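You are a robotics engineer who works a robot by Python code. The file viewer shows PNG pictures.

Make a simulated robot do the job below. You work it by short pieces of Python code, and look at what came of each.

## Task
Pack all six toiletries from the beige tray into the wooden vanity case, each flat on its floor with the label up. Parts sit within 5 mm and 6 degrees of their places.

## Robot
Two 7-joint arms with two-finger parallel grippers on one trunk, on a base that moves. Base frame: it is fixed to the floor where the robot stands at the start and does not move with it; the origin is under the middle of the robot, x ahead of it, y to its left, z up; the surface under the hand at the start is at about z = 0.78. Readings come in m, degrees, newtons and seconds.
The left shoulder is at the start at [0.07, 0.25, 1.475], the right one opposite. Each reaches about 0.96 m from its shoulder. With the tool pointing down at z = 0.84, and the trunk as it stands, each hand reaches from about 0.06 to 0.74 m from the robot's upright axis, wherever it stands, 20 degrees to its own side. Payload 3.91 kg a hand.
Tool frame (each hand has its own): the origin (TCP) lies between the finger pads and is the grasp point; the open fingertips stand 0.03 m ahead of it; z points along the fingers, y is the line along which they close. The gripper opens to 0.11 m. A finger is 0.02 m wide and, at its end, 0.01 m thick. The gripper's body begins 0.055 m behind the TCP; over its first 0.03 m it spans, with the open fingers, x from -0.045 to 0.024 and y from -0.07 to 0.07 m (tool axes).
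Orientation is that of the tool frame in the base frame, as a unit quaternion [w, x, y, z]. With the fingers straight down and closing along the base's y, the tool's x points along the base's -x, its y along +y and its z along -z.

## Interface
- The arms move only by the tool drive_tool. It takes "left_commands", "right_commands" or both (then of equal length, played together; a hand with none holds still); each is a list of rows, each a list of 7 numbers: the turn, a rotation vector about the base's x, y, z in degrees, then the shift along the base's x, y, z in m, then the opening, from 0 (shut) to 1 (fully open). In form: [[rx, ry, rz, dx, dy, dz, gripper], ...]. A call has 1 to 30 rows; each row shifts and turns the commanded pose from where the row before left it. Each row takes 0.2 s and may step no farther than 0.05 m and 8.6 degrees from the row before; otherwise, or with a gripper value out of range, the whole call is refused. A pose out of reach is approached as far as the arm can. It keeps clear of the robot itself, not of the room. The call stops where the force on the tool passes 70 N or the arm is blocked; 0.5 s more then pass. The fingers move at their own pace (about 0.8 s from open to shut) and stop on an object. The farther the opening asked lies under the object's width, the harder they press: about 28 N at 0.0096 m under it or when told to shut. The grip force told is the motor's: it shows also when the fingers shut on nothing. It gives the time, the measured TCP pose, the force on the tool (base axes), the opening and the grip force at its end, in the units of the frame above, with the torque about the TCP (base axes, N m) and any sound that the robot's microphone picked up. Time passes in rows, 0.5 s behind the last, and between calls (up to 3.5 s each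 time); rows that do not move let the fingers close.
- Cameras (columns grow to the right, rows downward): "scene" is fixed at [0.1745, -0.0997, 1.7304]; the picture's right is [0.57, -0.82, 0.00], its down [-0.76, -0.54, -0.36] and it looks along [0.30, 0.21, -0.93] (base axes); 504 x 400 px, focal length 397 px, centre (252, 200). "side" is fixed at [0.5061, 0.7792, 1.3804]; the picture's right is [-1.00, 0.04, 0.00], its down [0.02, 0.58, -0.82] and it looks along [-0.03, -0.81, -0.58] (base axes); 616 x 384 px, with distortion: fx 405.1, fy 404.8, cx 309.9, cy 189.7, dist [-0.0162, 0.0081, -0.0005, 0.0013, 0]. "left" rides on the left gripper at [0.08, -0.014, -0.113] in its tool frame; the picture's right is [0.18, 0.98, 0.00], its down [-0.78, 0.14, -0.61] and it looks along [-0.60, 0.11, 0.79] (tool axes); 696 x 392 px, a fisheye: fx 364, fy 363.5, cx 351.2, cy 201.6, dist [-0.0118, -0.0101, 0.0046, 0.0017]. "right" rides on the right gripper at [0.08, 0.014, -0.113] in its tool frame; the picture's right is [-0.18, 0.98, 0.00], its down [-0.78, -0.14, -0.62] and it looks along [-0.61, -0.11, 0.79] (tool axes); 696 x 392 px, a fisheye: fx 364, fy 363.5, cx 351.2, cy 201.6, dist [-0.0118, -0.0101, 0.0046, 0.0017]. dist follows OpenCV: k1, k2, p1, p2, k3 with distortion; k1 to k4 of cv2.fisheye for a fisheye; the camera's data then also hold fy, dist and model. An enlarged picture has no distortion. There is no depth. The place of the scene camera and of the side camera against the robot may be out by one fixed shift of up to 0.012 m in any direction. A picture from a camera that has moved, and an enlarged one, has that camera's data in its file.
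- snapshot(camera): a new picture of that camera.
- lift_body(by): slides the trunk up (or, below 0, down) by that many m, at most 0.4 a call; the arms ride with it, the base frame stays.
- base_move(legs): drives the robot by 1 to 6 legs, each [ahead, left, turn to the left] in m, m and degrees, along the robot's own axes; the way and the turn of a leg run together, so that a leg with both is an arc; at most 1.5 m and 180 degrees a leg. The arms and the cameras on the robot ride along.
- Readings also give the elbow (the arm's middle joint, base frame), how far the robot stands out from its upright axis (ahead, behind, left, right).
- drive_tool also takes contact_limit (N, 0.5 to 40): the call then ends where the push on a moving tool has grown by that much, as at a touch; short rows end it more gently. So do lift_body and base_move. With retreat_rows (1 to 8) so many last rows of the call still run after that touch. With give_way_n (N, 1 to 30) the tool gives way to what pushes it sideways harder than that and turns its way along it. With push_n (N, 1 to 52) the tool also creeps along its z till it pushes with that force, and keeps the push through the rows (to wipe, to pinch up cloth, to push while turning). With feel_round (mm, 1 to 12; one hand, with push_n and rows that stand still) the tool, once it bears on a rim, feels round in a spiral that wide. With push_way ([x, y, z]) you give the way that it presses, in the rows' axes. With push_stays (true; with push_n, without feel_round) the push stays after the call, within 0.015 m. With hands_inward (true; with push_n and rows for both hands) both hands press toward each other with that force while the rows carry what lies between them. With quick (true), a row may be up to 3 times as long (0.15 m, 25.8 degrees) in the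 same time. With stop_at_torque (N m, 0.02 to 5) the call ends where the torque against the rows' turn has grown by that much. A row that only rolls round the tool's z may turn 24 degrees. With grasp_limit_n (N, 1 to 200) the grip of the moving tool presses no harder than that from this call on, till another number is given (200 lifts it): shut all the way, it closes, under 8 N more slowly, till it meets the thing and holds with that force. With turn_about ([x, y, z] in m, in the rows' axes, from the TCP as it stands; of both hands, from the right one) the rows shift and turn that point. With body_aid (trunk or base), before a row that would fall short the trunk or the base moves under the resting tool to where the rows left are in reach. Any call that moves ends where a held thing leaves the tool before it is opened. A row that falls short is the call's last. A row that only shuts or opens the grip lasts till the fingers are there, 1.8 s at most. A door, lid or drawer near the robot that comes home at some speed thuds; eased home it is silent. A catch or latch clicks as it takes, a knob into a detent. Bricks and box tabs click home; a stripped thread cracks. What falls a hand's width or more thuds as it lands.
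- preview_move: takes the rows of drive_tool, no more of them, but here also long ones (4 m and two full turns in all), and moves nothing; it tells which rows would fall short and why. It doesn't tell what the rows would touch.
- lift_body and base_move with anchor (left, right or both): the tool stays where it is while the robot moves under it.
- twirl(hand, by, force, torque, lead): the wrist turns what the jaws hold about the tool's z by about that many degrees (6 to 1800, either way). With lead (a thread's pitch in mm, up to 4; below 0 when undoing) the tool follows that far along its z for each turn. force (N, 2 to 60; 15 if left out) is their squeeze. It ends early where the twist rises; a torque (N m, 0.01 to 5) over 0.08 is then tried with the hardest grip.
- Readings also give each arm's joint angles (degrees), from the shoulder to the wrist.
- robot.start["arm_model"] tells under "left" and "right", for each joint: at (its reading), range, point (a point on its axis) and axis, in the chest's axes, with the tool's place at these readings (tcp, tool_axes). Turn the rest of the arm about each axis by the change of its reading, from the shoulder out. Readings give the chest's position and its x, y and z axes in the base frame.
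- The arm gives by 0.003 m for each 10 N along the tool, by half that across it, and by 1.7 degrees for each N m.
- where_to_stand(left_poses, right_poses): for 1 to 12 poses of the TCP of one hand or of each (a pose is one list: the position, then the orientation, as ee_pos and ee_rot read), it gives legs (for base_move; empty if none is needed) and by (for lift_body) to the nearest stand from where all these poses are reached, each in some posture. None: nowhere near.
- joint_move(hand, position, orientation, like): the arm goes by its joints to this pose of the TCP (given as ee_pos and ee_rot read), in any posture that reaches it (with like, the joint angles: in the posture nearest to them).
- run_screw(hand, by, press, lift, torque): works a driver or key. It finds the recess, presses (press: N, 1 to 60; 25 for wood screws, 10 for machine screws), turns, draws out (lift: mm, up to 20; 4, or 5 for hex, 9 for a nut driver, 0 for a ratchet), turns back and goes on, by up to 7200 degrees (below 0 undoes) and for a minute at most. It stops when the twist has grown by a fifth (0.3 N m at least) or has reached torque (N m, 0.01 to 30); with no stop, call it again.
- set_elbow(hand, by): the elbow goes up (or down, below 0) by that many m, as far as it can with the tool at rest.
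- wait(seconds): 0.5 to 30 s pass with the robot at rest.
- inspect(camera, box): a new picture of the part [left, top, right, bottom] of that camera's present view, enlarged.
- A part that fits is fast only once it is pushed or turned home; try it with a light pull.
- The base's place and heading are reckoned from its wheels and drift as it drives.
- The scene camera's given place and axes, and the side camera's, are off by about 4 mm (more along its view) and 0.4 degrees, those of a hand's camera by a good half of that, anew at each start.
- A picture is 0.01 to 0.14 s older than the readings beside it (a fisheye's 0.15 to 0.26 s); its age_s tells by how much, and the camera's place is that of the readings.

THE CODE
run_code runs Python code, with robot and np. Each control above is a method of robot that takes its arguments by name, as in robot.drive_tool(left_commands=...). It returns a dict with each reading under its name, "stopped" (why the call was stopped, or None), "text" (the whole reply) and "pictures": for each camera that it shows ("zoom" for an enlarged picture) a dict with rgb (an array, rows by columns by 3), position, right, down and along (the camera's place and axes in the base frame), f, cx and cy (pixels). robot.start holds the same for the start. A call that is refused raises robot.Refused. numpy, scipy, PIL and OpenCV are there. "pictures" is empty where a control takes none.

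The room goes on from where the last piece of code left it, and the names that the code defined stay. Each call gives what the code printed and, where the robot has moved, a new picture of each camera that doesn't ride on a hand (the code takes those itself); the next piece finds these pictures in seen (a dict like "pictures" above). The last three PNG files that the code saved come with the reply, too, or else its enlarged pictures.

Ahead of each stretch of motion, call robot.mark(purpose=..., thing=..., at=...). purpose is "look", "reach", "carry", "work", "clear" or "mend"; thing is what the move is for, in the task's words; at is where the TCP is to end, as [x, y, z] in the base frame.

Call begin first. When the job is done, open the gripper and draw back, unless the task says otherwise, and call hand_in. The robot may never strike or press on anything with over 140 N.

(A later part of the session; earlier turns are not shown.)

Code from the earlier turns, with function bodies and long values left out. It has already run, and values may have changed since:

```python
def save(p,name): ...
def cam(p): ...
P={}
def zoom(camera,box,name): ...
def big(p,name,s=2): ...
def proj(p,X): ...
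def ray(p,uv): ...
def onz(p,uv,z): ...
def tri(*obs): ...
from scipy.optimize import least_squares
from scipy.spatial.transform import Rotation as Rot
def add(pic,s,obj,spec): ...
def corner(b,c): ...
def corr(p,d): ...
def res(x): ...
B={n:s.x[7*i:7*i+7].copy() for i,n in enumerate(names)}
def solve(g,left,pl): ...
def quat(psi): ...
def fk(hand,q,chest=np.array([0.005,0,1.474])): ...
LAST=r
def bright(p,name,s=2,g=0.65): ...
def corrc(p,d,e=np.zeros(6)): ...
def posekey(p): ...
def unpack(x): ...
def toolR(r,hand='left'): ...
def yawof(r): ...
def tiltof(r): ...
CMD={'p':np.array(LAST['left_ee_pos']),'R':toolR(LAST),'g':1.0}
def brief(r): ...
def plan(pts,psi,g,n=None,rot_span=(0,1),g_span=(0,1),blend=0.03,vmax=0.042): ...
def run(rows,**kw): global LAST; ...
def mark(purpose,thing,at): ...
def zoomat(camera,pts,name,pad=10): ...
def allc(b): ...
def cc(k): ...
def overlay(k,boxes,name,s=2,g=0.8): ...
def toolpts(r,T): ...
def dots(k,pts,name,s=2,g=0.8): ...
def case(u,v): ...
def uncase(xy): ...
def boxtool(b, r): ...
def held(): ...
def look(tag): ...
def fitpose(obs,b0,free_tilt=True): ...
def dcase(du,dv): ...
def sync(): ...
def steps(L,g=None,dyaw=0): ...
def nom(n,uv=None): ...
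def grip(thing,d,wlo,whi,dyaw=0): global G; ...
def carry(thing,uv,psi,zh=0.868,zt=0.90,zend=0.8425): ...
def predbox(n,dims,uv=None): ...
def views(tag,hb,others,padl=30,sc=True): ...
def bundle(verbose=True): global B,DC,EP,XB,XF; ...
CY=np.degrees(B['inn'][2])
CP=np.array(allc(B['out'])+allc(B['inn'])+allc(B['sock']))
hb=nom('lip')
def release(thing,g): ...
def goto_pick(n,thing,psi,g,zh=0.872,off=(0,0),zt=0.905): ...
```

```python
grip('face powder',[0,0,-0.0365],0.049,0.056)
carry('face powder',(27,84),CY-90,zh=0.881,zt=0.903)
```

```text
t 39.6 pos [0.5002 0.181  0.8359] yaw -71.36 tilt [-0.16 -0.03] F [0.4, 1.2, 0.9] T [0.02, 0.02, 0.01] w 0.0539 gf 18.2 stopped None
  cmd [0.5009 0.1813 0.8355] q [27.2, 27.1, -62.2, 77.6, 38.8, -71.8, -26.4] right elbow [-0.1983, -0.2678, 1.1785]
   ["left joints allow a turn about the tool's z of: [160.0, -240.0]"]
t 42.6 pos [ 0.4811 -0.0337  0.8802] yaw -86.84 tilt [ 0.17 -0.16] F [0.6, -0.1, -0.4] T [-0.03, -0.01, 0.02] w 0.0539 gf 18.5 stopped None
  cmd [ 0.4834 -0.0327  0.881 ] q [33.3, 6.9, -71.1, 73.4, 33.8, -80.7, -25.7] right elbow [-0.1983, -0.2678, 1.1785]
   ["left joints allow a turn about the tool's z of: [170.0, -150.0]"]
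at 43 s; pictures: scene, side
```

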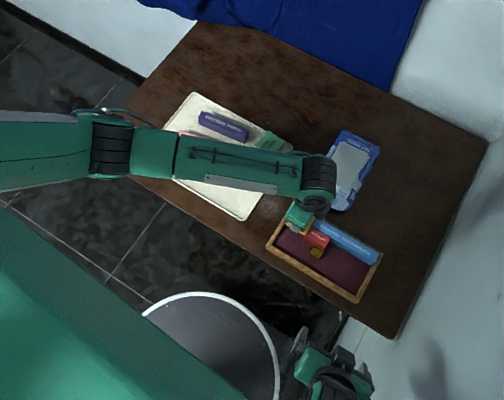

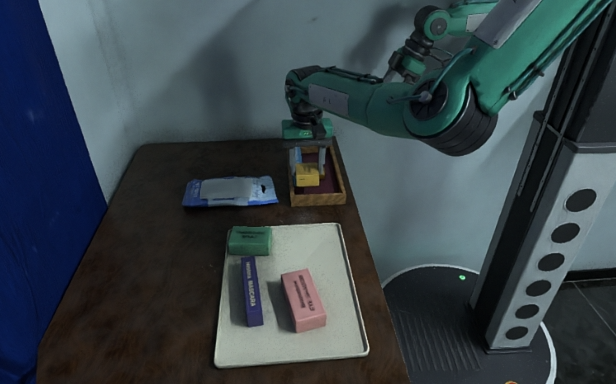

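```python
def views(tag,hb,others,padl=60):
    zoomat('left',allc(hb),'l'+tag,padl); zoomat('side',allc(hb),'d'+tag,14); zoomat('scene',allc(hb),'s'+tag,14); zoomat('right',allc(hb),'r'+tag,25)
    import time
    for k,s in (('r',1.5),('s',2),('d',2),('l',1.5)): time.sleep(0.05); overlay(k+tag,[hb]+others,k+'_o.png',s,0.7)
hb=predbox('pow',[0.053,0.0533]); print(uncase(hb))
views('19',hb,[B['out'],B['inn'],B['sock']])
```

```text
[24.6772 83.1394]
at 43 s; pictures: s_o.png, d_o.png, l_o.png
```

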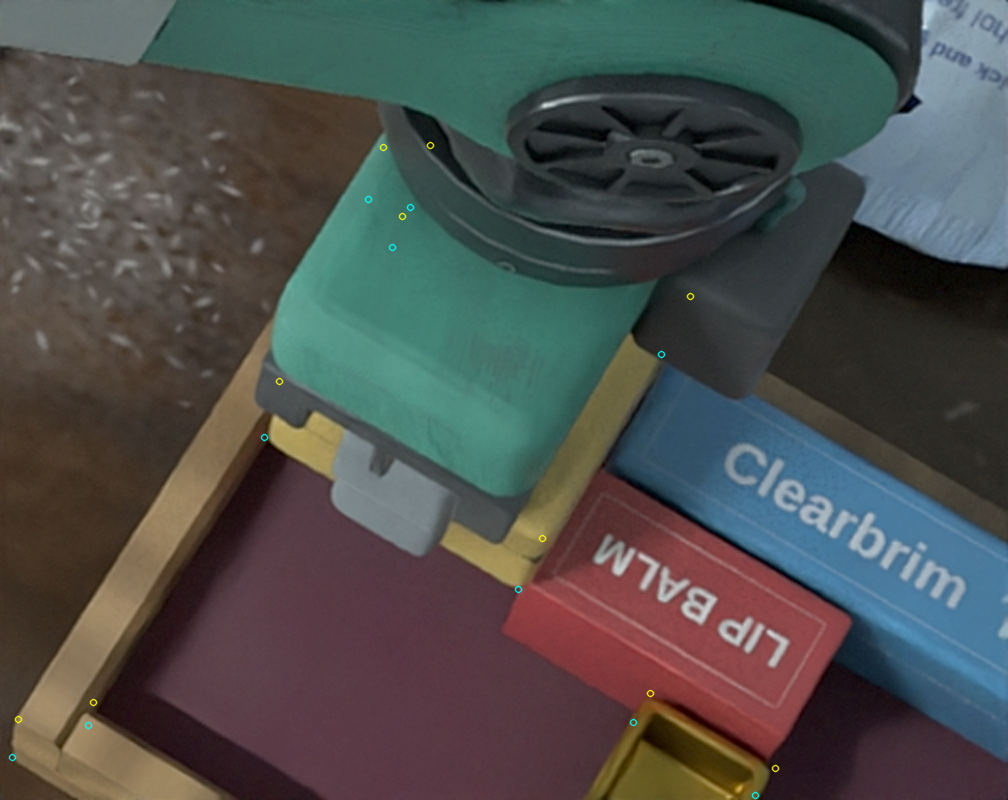

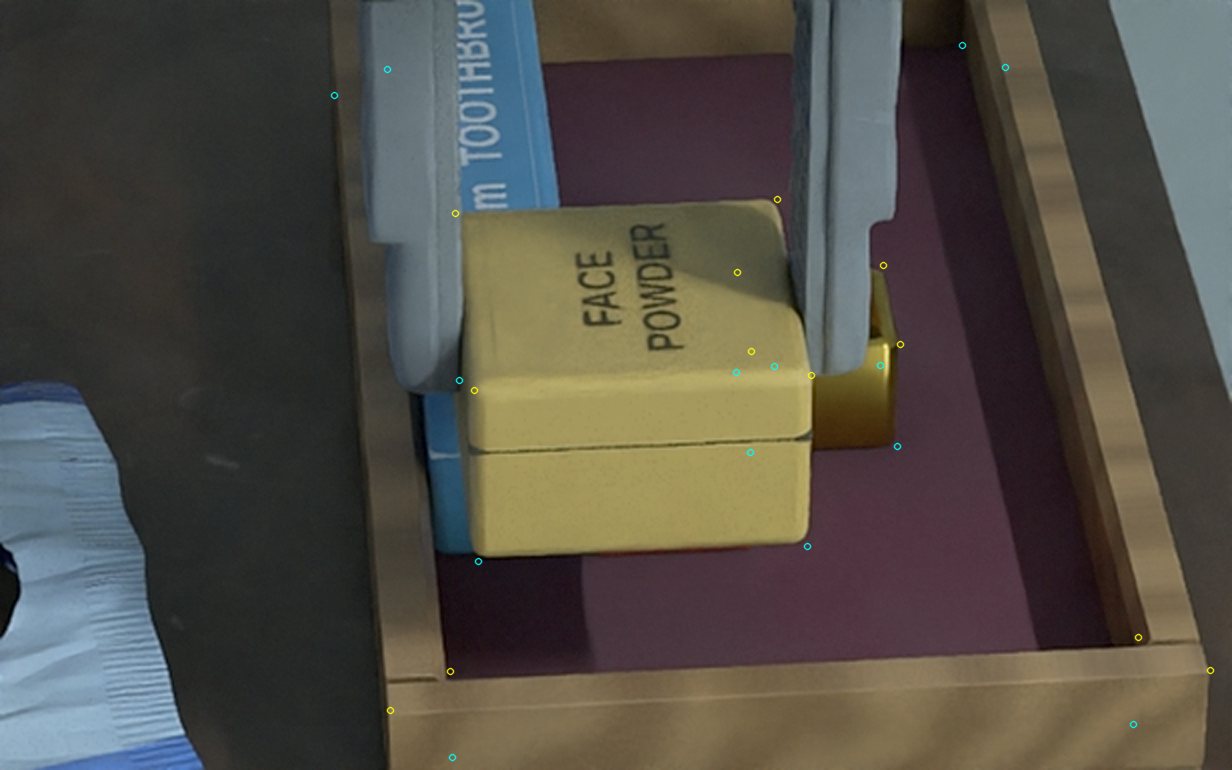

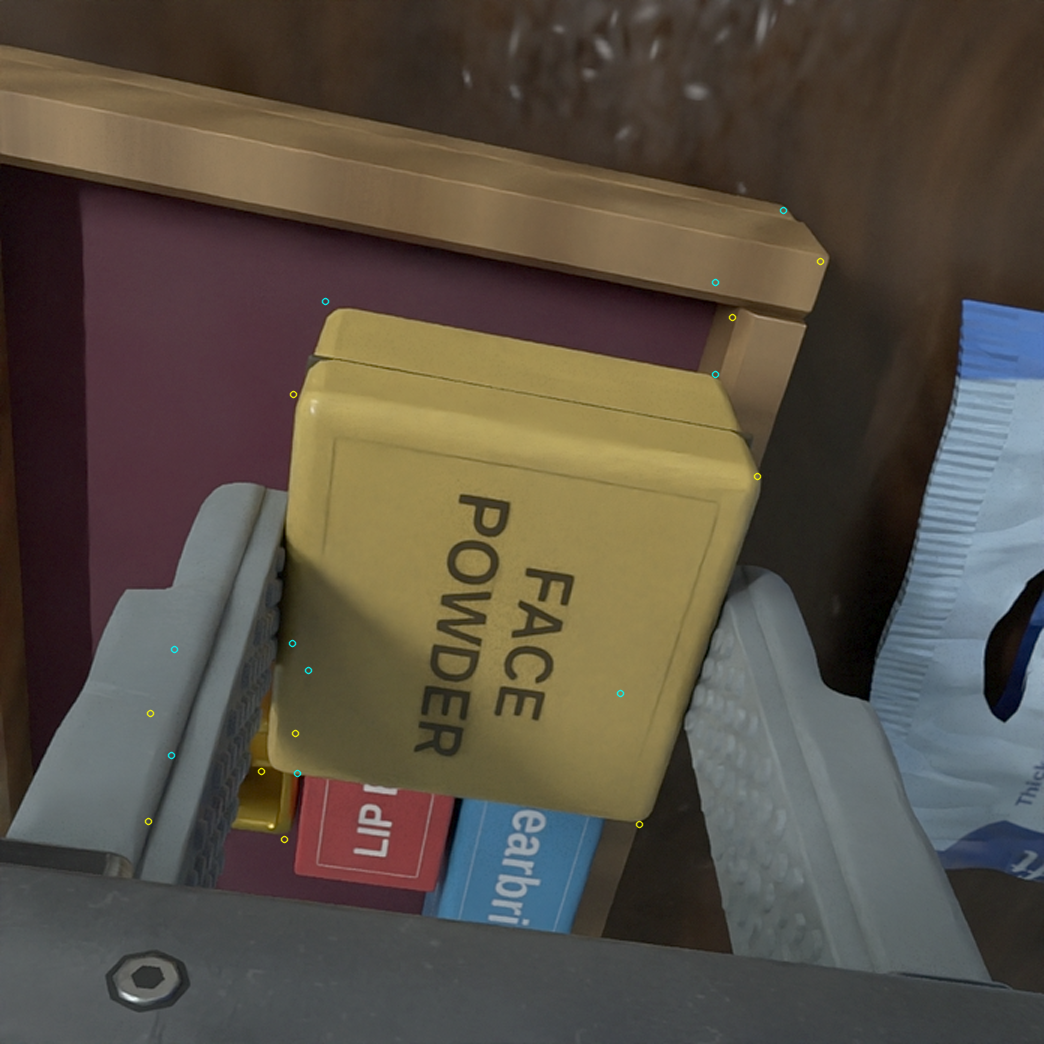

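```python
def fitrel(obs,b0,full,ref=()):
    """held box against the case; hand cameras get a free shift, tied by ref points on the case"""
    L=[(k,c,np.array(uv)/s) for k,s,d in obs for c,uv in d.items()]
    RF=[(k,corner(B[n],c),np.array(uv)/s) for k,s,n,d in ref for c,uv in d.items()]
    h=0.0327
    def loc(c):
        sx=1 if c[0]=='+' else -1; sy=1 if c[1]=='+' else -1
        if c[2]=='m': return [sx*full[0]/2,sy*full[1]/2,0.0042]
        return [sx*b0[3]/2,sy*b0[4]/2,(1 if c[2]=='t' else -1)*h/2]
    LO=np.array([loc(c) for _,c,_ in L]); Q={k:cc(k) for k,_,_ in L+RF}
    def res(x):
        X=x[:3]+Rot.from_euler('xyz',[x[4],x[5],x[3]]).apply(LO); r=[]
        for k,Xi,uv in [(k,Xi,uv) for (k,c,uv),Xi in zip(L,X)]+RF:
            sh=x[6:9] if k[0]=='l' else x[9:12] if k[0]=='r' else 0
            sg=max(1.2,P[k]['f']*0.0003/np.linalg.norm(Xi-P[k]['position'])); r+=list((proj(Q[k],Xi-sh)[0]-uv)/sg)
        return np.r_[r,x[4:6]/np.radians(0.5),(x[2]-(b0[5]+b0[6])/2)/0.002,x[6:]/0.0012]
    s=least_squares(res,np.r_[b0[0],b0[1],(b0[5]+b0[6])/2,b0[2],np.zeros(8)],loss='soft_l1',x_scale=0.001); x=s.x
    C=np.sqrt(np.diag(np.linalg.inv(s.jac.T@s.jac)))
    print('uv',np.round(uncase(x[:2]),2),'over floor %.1f'%((x[2]-h/2-B['inn'][5])*1000),'yaw-case %.2f'%(np.degrees(x[3])-CY),'tilt',np.round(np.degrees(x[4:6]),2),'rms %.2f'%np.sqrt(np.mean(s.fun[:-9]**2)),'sd',np.round(C[:3]*1000,2),round(np.degrees(C[3]),2),'cam',np.round(x[6:]*1000,1))
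    return np.array([x[0],x[1],x[3],b0[3],b0[4],x[2]-h/2,x[2]+h/2])
hb=fitrel([('d19',2,{'++b':(474,558),'-+b':(808,544),'--t':(777,199),'++m':(468,453),'-+m':(812,436)}),('s19',2,{'-+b':(266,436),'--b':(520,589)}),
 ('l19',1.5,{'-+m':(309,356),'++m':(752,435),'-+b':(330,306),'++b':(722,376),'+-t':(648,823),'--t':(266,768)})],hb,(0.0543,0.0543),
 ref=[('l19',1.5,'out',{'++t':(829,258),'++b':(788,206)}),('l19',1.5,'sock',{'+-t':(289,835)})])
```

```text
uv [24.78 82.4 ] over floor 37.1 yaw-case -0.12 tilt [0.52 0.02] rms 0.82 sd [0.17 0.25 0.32] 0.27 cam [-0.8 -0.5  0.4  0.   0.   0. ]
at 43 s; pictures: none, as the robot has not moved
```

```python
mark('carry','face powder',CMD['p']+np.r_[dcase(2.8,1.5),-0.037])
r=run(steps([(1.4,1.3,-1.5),(0.4,0.2,-3.5)]+[(0,0,-4.6)]*4+[(0.5,0,-4.6),(0.4,0,-4.5),(0,0,-2.5),(0,0,-1.5),(0,0,-1.2)]),contact_limit=4)
```

```text
t 45.0 pos [ 0.4843 -0.0324  0.8429] yaw -87.08 tilt [ 0.17 -0.32] F [0.9, -1.9, 0.4] T [-0.06, -0.03, -0.03] w 0.0539 gf 18.6 stopped None
  cmd [ 0.486  -0.0311  0.8433] q [32.4, 5.2, -71.4, 66.4, 33.2, -75.3, -28.2] right elbow [-0.1983, -0.2678, 1.1785]
   ["left joints allow a turn about the tool's z of: [160.0, -150.0]"]
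at 45 s; pictures: scene, side
```

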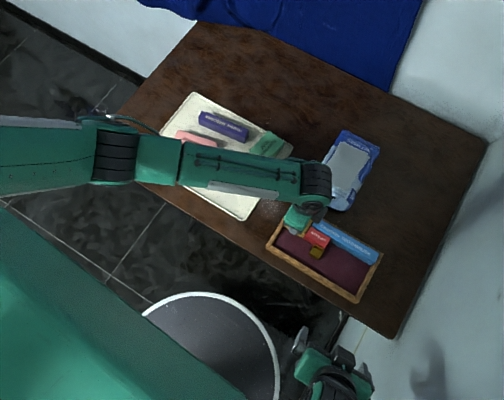

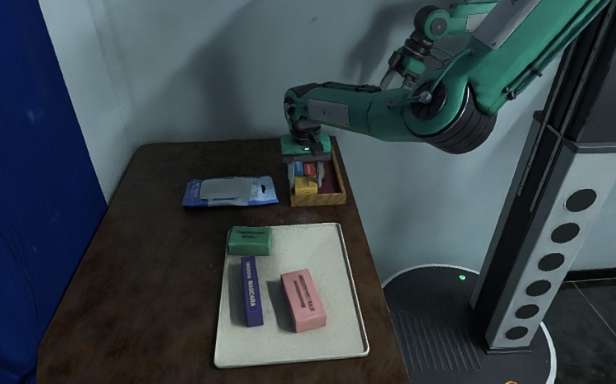

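```python
hb=nom('pow'); views('20',hb,[B['out'],B['inn']])
```

```text
at 45 s; pictures: s_o.png, d_o.png, l_o.png
```

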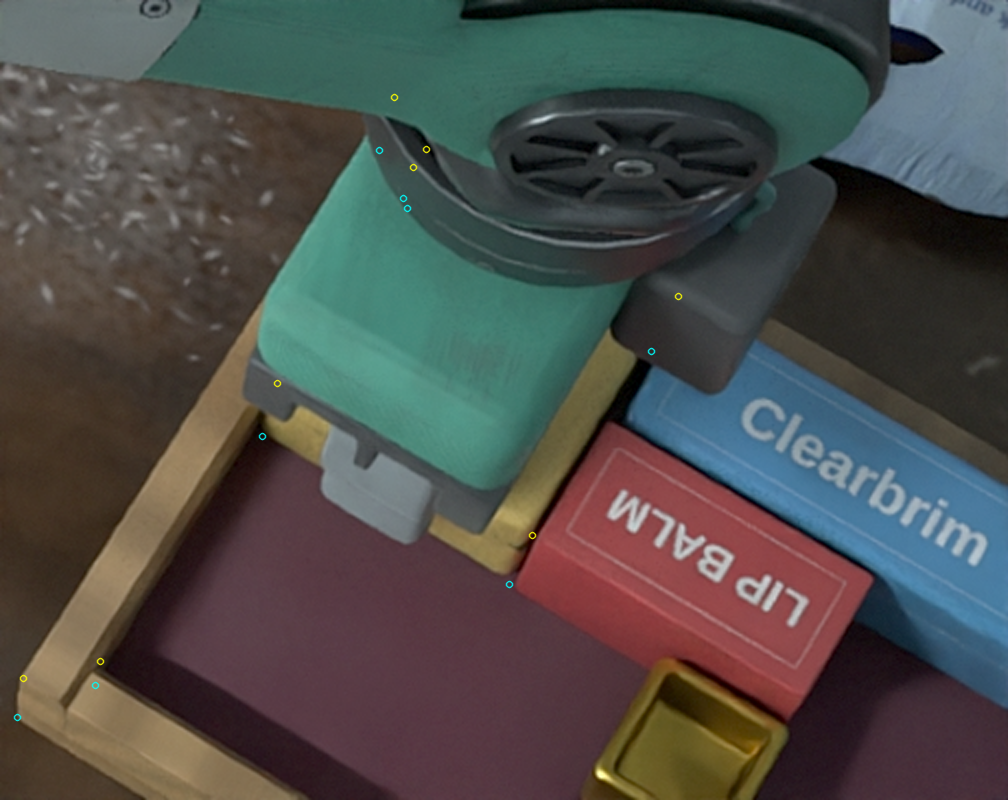

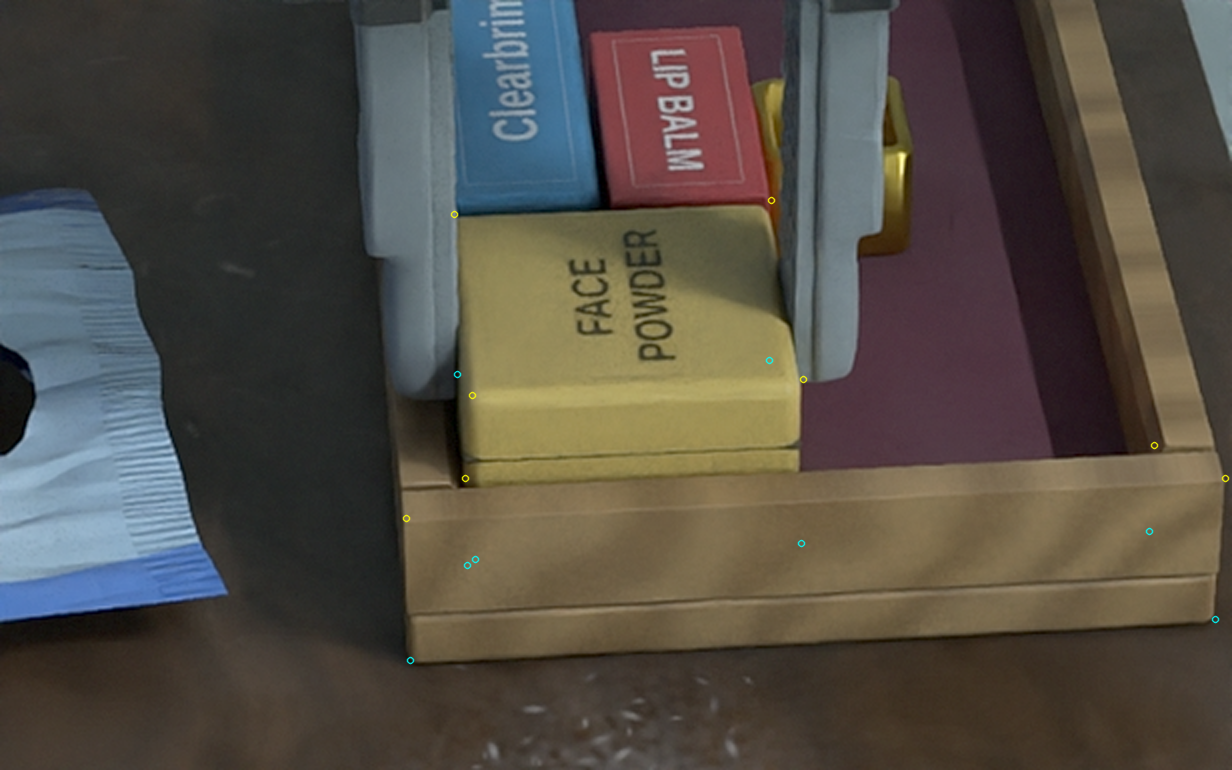

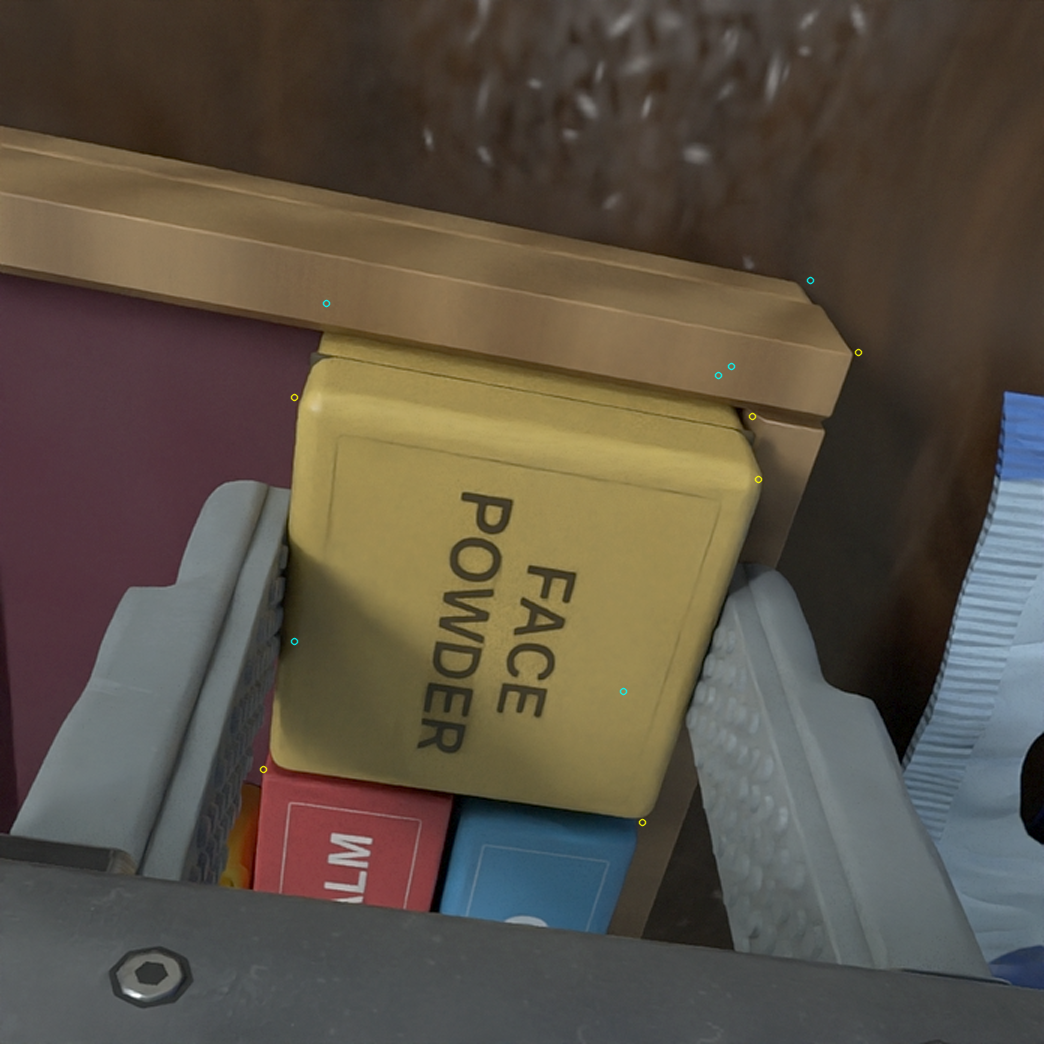

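```python
release('face powder',0.61)
goto_pick('soap','soap',np.degrees(B['soap'][2])-90,0.91)
```

```text
t 45.6 pos [ 0.4852 -0.0305  0.8428] yaw -87.08 tilt [ 0.17 -0.16] F [0.5, -0.4, 0.9] T [-0.03, 0.03, 0.03] w 0.0671 gf 0.1 stopped None
  cmd [ 0.486  -0.0311  0.8433] q [32.4, 5.2, -71.4, 66.1, 33.3, -75.2, -28.4] right elbow [-0.1983, -0.2678, 1.1785]
   ["left joints allow a turn about the tool's z of: [160.0, -150.0]"]
t 47.9 pos [0.6054 0.1472 0.8725] yaw -94.46 tilt [0.25 0.23] F [-0.1, 0.3, -0.6] T [0.01, 0.02, 0.01] w 0.0998 gf 0.0 stopped None
  cmd [0.6047 0.1461 0.872 ] q [39.9, 18.1, -64.7, 61.5, 45.3, -72.6, -54.9] right elbow [-0.1984, -0.2706, 1.181]
   ["left joints allow a turn about the tool's z of: [120.0, -260.0]"]
at 48 s; pictures: scene, side
```

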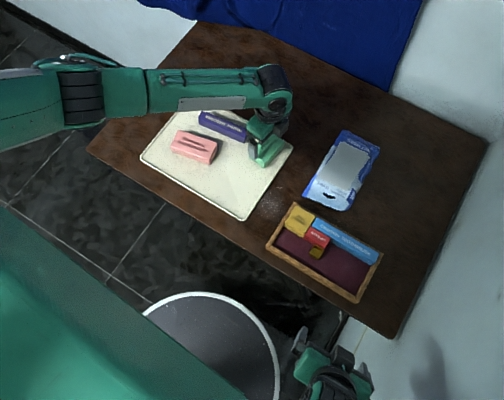

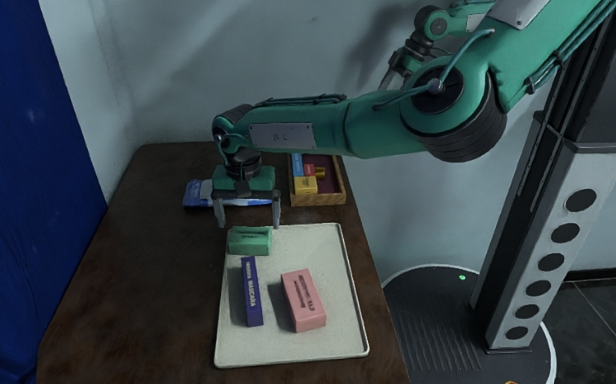

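```python
zoomat('left',allc(B['soap']),'l21',25); zoomat('scene',CP,'s21',4)
overlay('l21',[B['soap']],'a.png',1.5,0.8); overlay('s21',[nom('too'),nom('lip'),nom('pow'),B['out']],'b.png',2,0.7)
```

```text
at 48 s; pictures: s21.png, a.png, b.png
```

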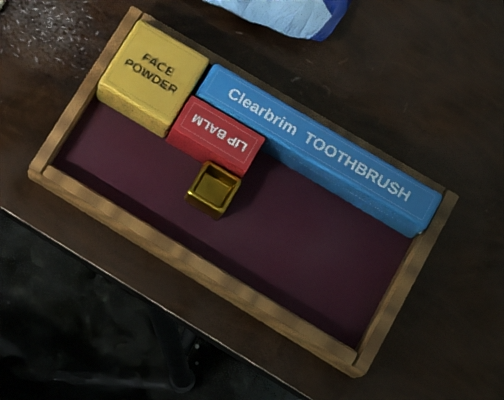

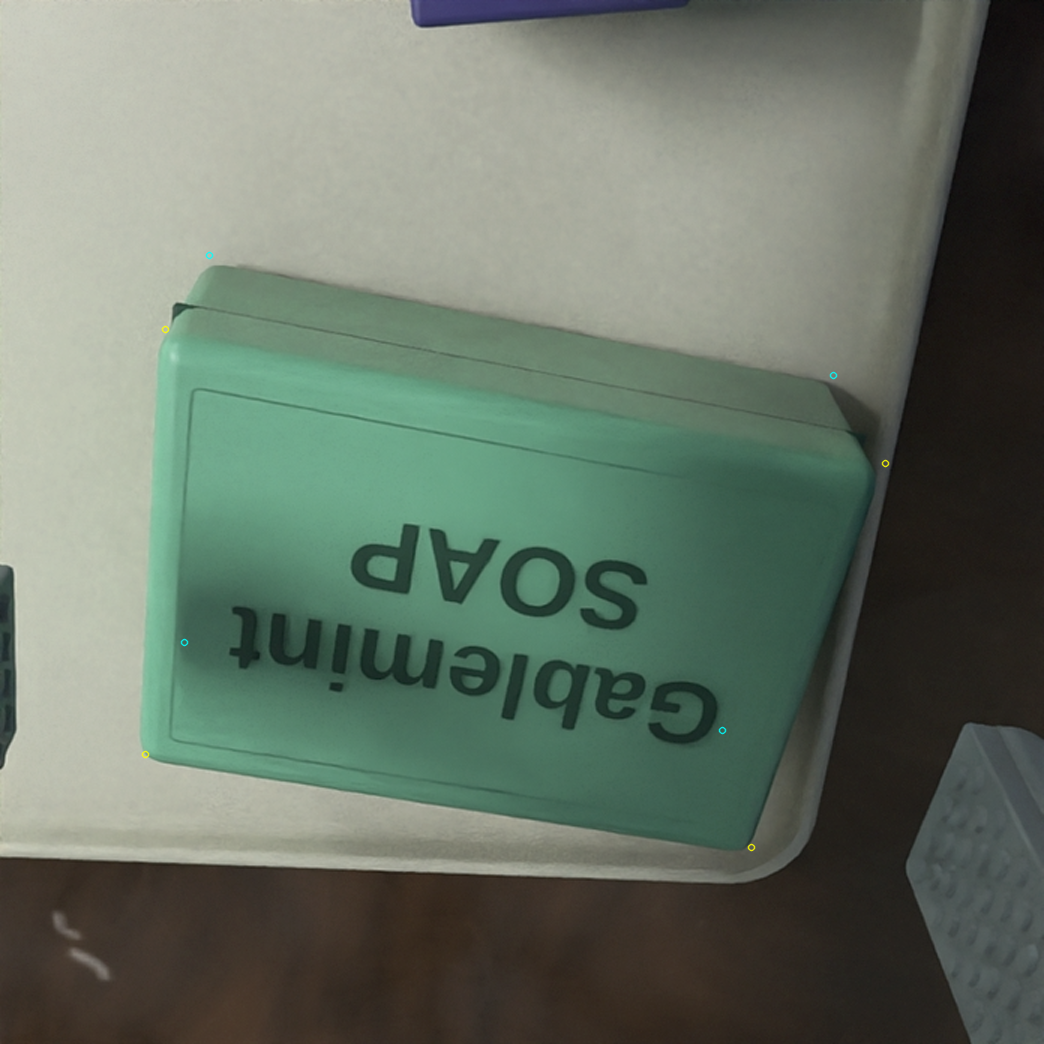

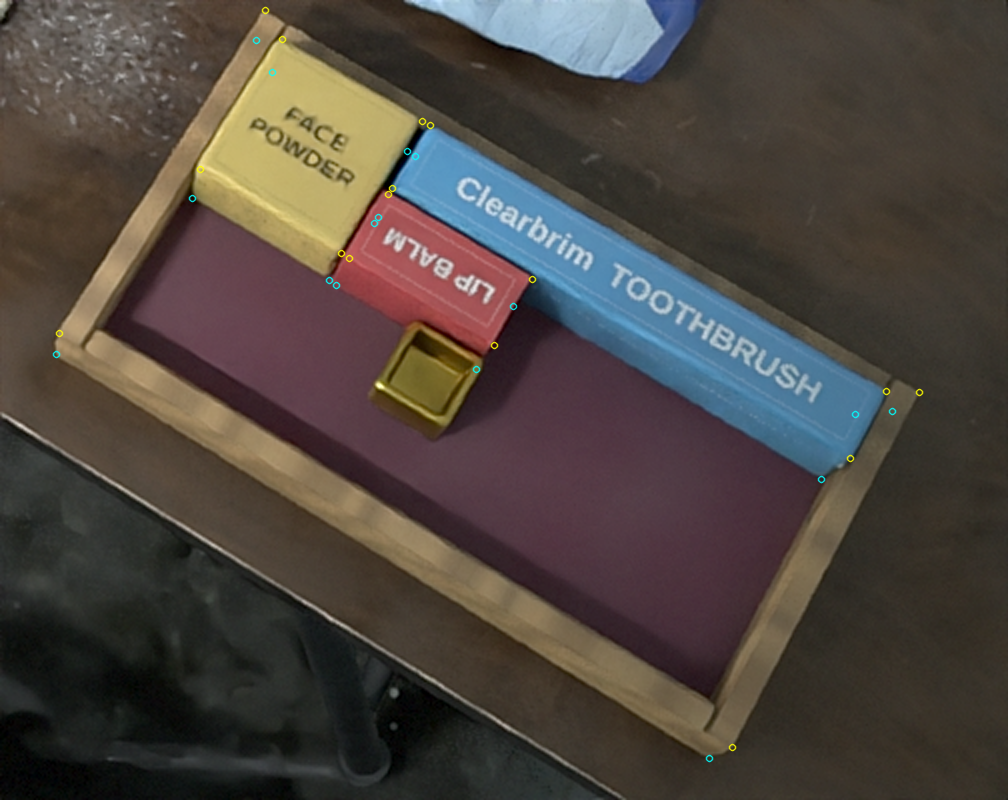

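```python
grip('soap',[0,0,-0.0348],0.077,0.084)
carry('soap',(-27,70.3),CY,zh=0.883,zt=0.905,zend=0.8455)
```

```text
t 50.9 pos [0.605  0.1458 0.8369] yaw -94.30 tilt [-0.08  0.08] F [-0.9, 0.8, 0.8] T [0.03, -0.02, 0.03] w 0.0823 gf 17.5 stopped None
  cmd [0.6047 0.1461 0.8372] q [39.7, 15.6, -66.4, 54.4, 46.0, -67.8, -57.0] right elbow [-0.1984, -0.2706, 1.181]
   ["left joints allow a turn about the tool's z of: [120.0, -260.0]"]
t 56.0 pos [ 0.429  -0.0488  0.881 ] yaw 2.98 tilt [-0.23  0.11] F [-0.5, -0.5, -0.4] T [0.0, 0.0, -0.01] w 0.0823 gf 17.0 stopped None
  cmd [ 0.4301 -0.049   0.883 ] q [16.9, 0.9, -53.7, 79.9, 14.2, -89.5, 55.2] right elbow [-0.1998, -0.2708, 1.1797]
   ["left joints allow a turn about the tool's z of: [270.0, -70.0]"]
at 56 s; pictures: scene, side
```

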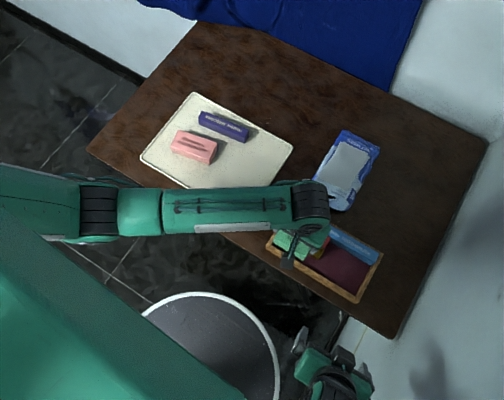

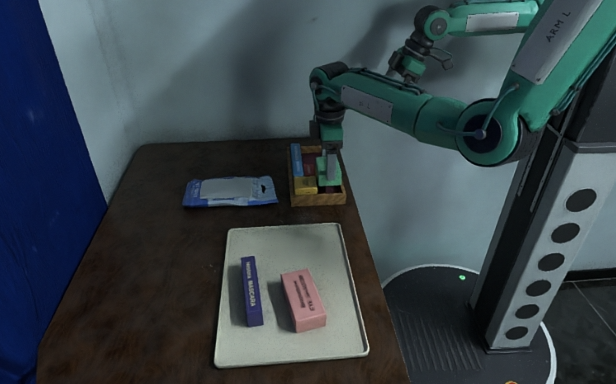

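```python
hb=predbox('soap',[0.0535,0.081]); hb[5:]-=0.002; print(uncase(hb))
views('22',hb,[B['out'],B['inn'],B['sock']],70)
```

```text
[-28.0757  70.5082]
at 56 s; pictures: s_o.png, d_o.png, l_o.png
```

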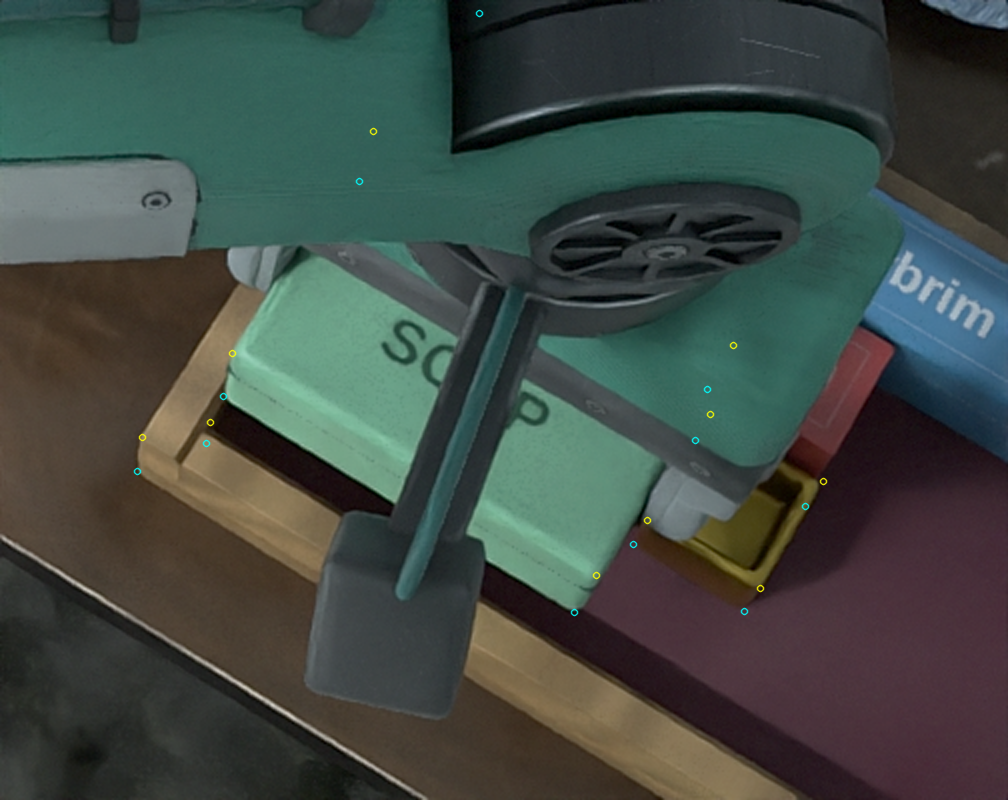

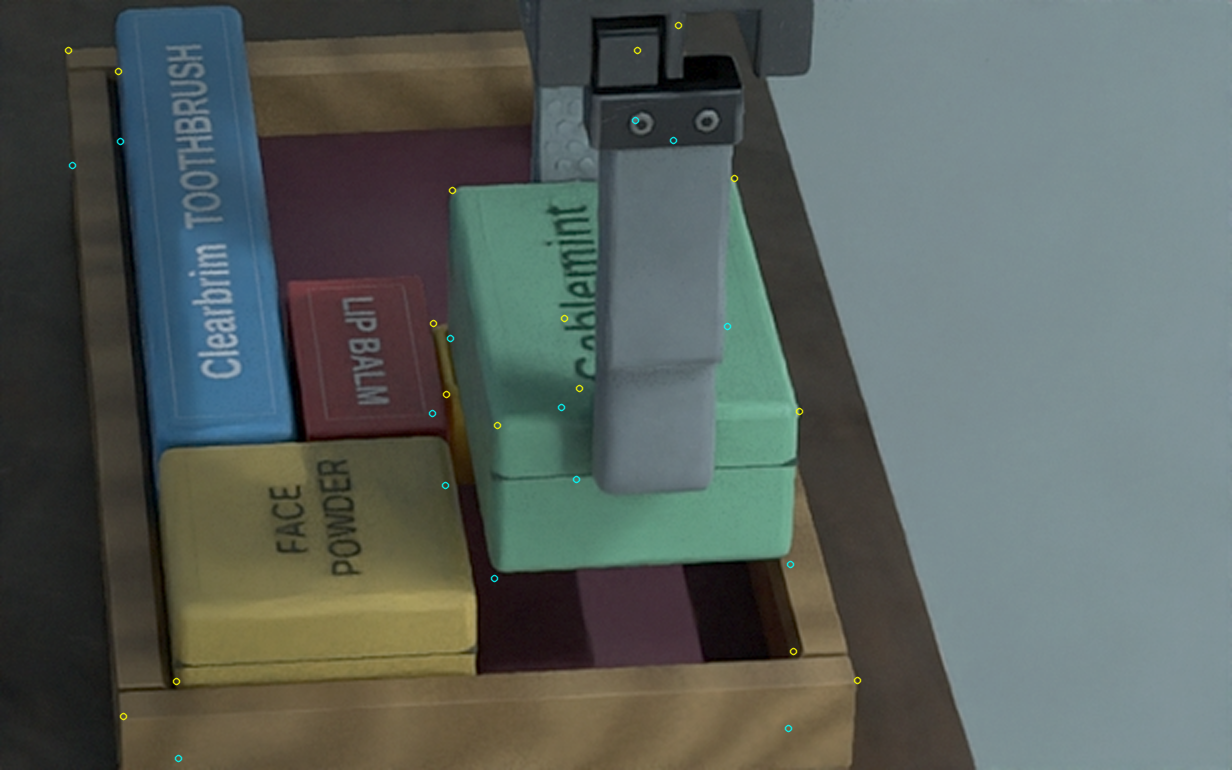

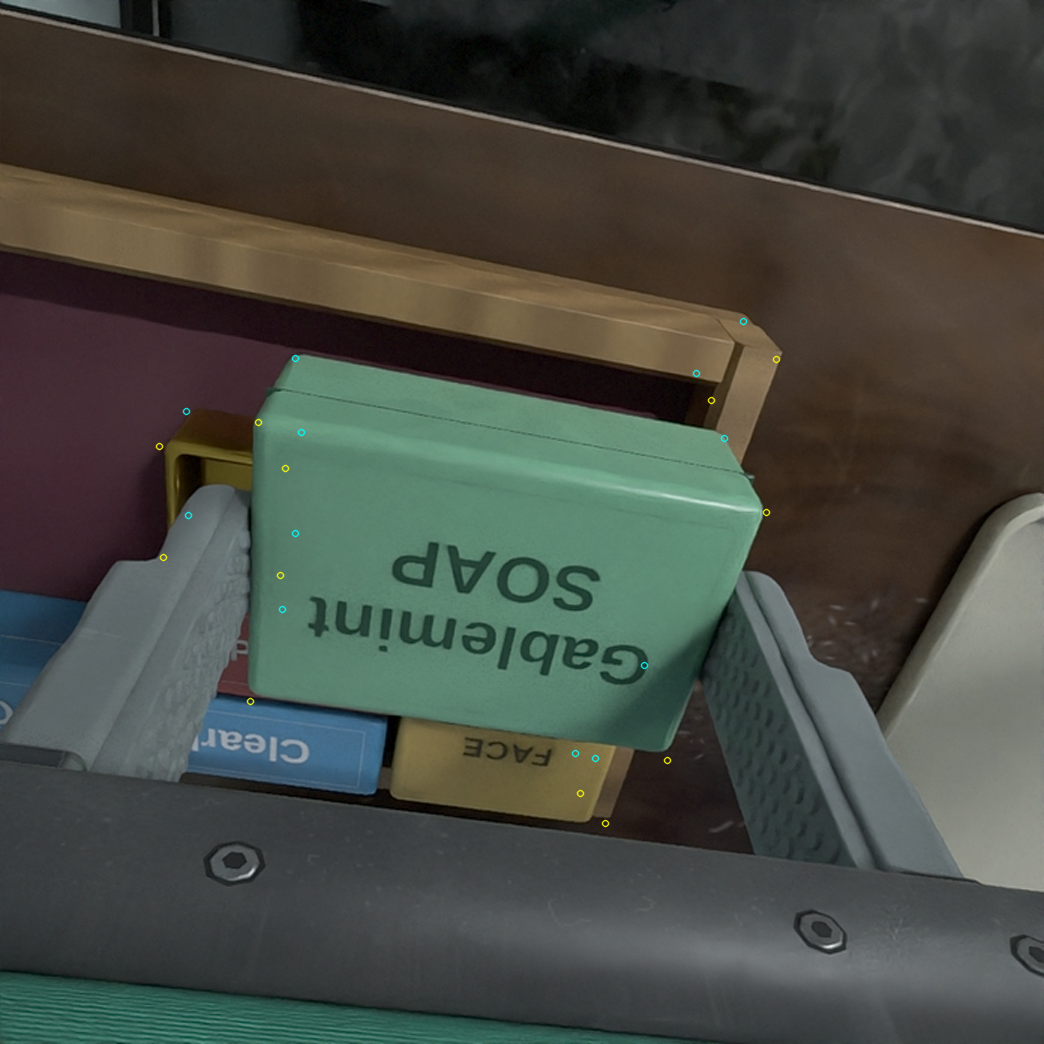

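```python
hb=fitrel([('d22',2,{'++b':(496,575),'-+b':(791,559),'+-t':(450,186),'++m':(491,478),'-+m':(797,463)}),('s22',2,{'-+b':(223,398),'--b':(577,612),'-+t':(234,354)}),
 ('l22',1.5,{'--m':(267,389),'-+m':(755,476),'--b':(295,352),'-+b':(724,432),'+-t':(248,694),'++t':(665,754)})],hb,(0.0543,0.0823),
 ref=[('l22',1.5,'out',{'-+t':(782,353),'-+b':(747,315),'++t':(610,817)}),('l22',1.5,'sock',{'--t':(163,442)})])
```

```text
uv [-28.03  69.64] over floor 36.5 yaw-case 0.00 tilt [0.15 0.43] rms 0.72 sd [0.17 0.22 0.29] 0.19 cam [ 1.  -0.6  0.7  0.   0.   0. ]
at 56 s; pictures: none, as the robot has not moved
```

```python
mark('carry','soap',CMD['p']+[0,0,-0.0365])
r=run(steps([(0,0.1,-4.6)]*2+[(0,0,-4.6)]*5+[(0,0,-2.6),(0,0,-1.6),(0,0,-1.2)]),contact_limit=4)
```

```text
t 58.4 pos [ 0.4283 -0.0495  0.845 ] yaw 2.86 tilt [-0.12  0.11] F [0.0, 0.1, -1.2] T [-0.04, -0.02, -0.03] w 0.0823 gf 16.8 stopped None
  cmd [ 0.4301 -0.0488  0.8454] q [17.0, 0.2, -54.7, 73.5, 14.1, -83.6, 54.8] right elbow [-0.1998, -0.2708, 1.1797]
   ["left joints allow a turn about the tool's z of: [270.0, -70.0]"]
at 58 s; pictures: scene, side
```

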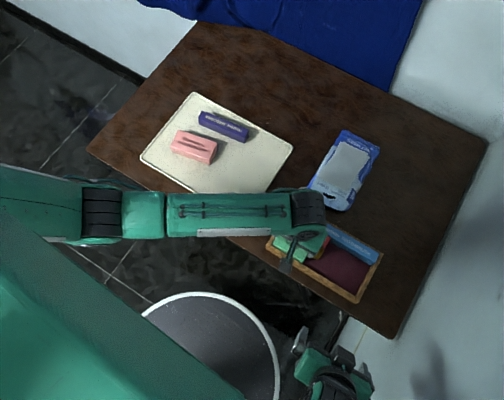

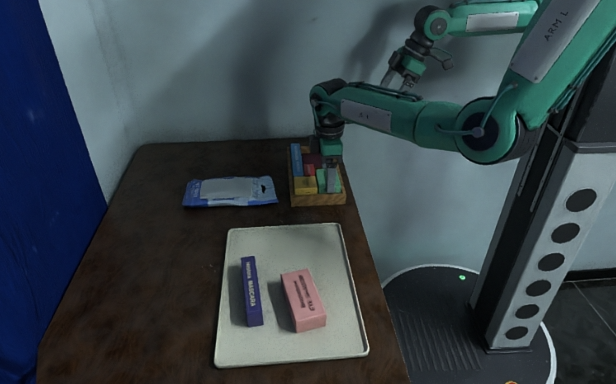

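```python
hb=nom('soap'); views('23',hb,[B['out'],B['inn']],70)
```

```text
at 58 s; pictures: s_o.png, d_o.png, l_o.png
```

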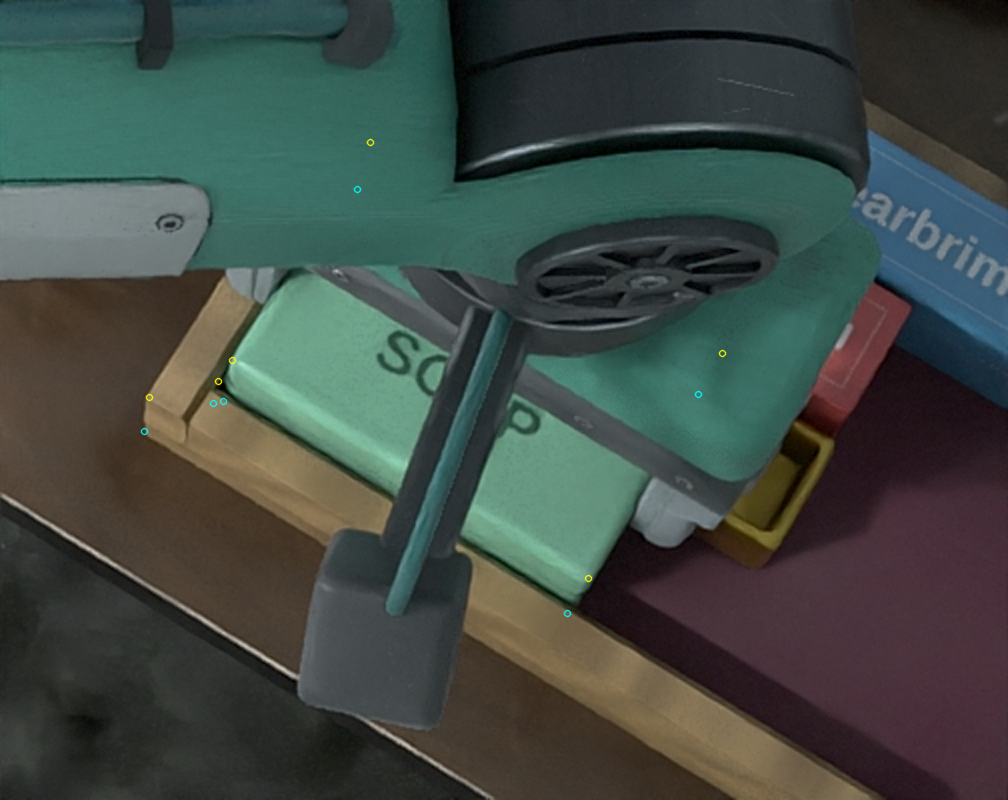

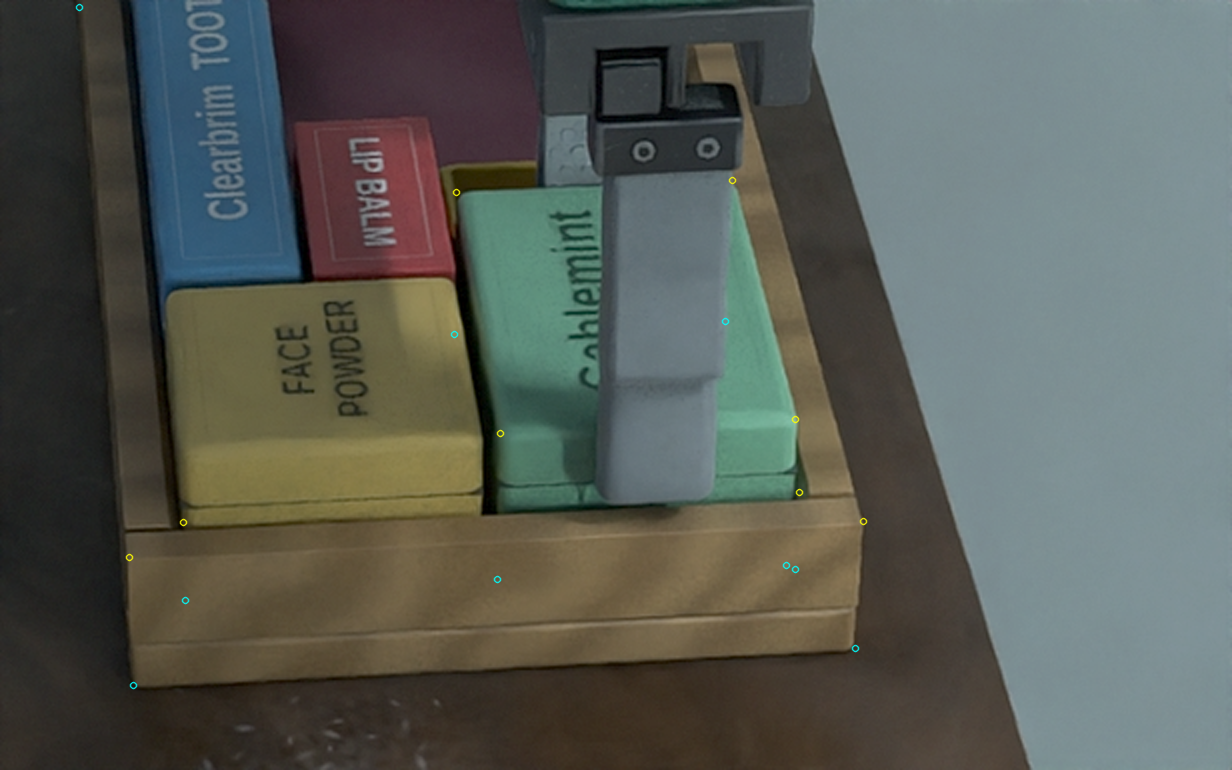

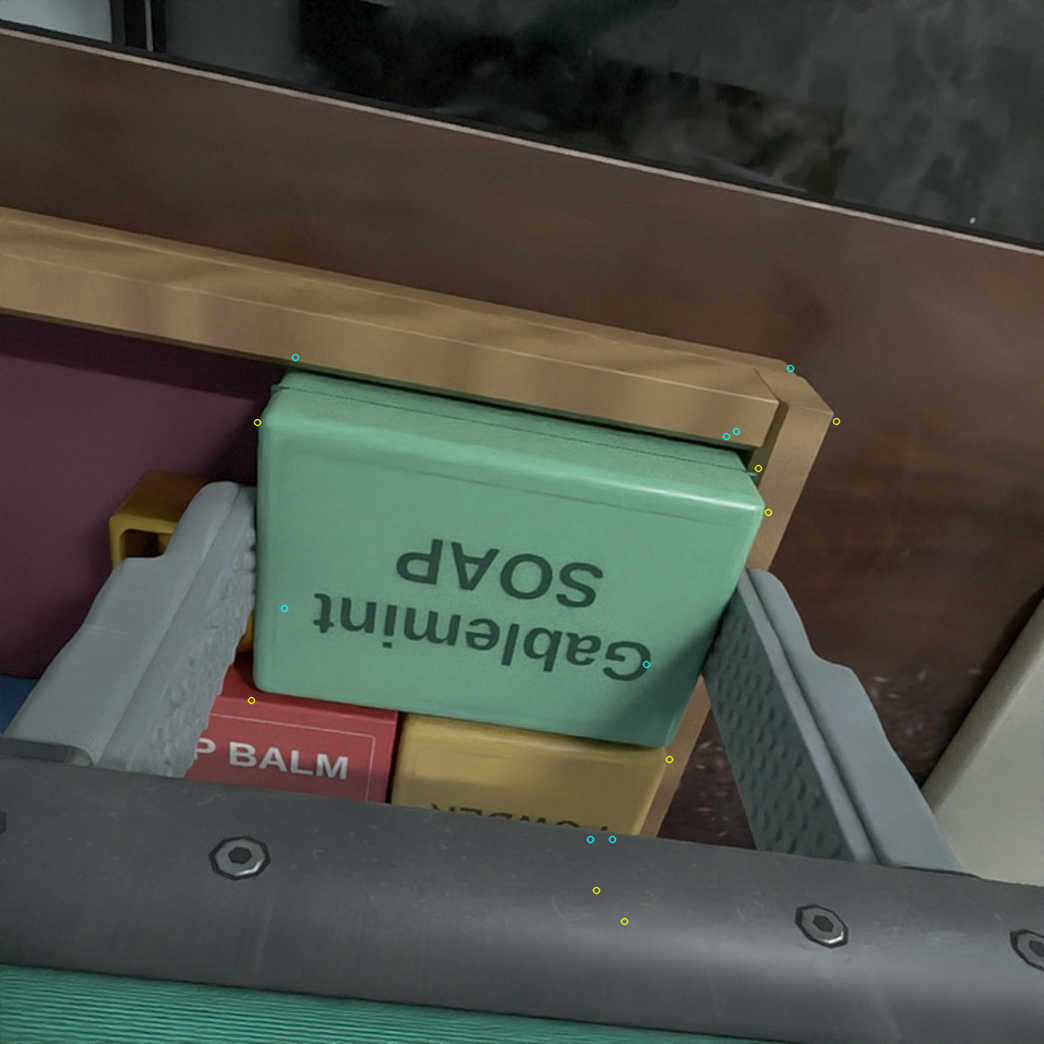

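```python
release('soap',0.86)
goto_pick('mas','mascara',np.degrees(B['mas'][2])-90,0.42)
```

```text
t 58.9 pos [ 0.4286 -0.0492  0.8452] yaw 2.86 tilt [-0.23  0.11] F [0.3, 0.8, 0.3] T [0.03, 0.02, 0.04] w 0.0942 gf 0.1 stopped None
  cmd [ 0.4301 -0.0488  0.8454] q [17.1, 0.3, -54.7, 73.5, 14.2, -83.7, 54.8] right elbow [-0.1998, -0.2708, 1.1797]
   ["left joints allow a turn about the tool's z of: [270.0, -70.0]"]
t 63.2 pos [0.5923 0.2782 0.8721] yaw -80.02 tilt [0.07 0.09] F [-0.9, -0.9, 0.4] T [0.01, 0.01, 0.01] w 0.0462 gf 0.0 stopped None
  cmd [0.5929 0.2781 0.872 ] q [35.4, 30.5, -58.4, 66.9, 48.4, -71.2, -49.9] right elbow [-0.1984, -0.2692, 1.1798]
   ["left joints allow a turn about the tool's z of: [130.0, -260.0]"]
at 63 s; pictures: scene, side
```

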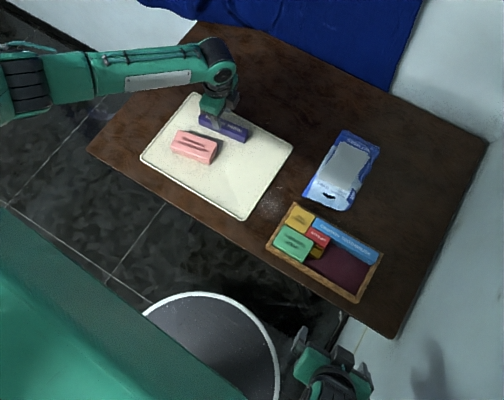

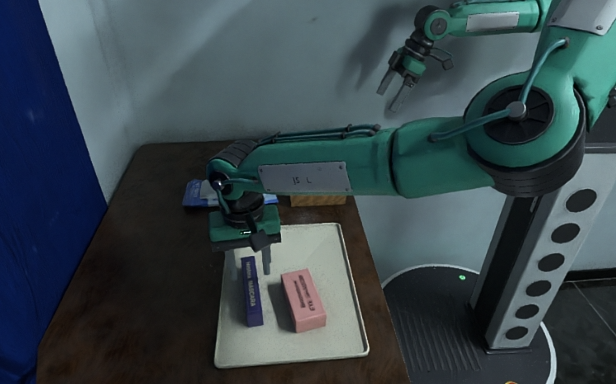

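```python
zoomat('left',allc(B['mas']),'l24',15); zoomat('scene',CP,'s24',4)
overlay('l24',[B['mas']],'a.png',1.5,0.8); overlay('s24',[nom('too'),nom('lip'),nom('pow'),nom('soap'),B['out']],'b.png',2,0.7)
```

```text
at 63 s; pictures: s24.png, a.png, b.png
```

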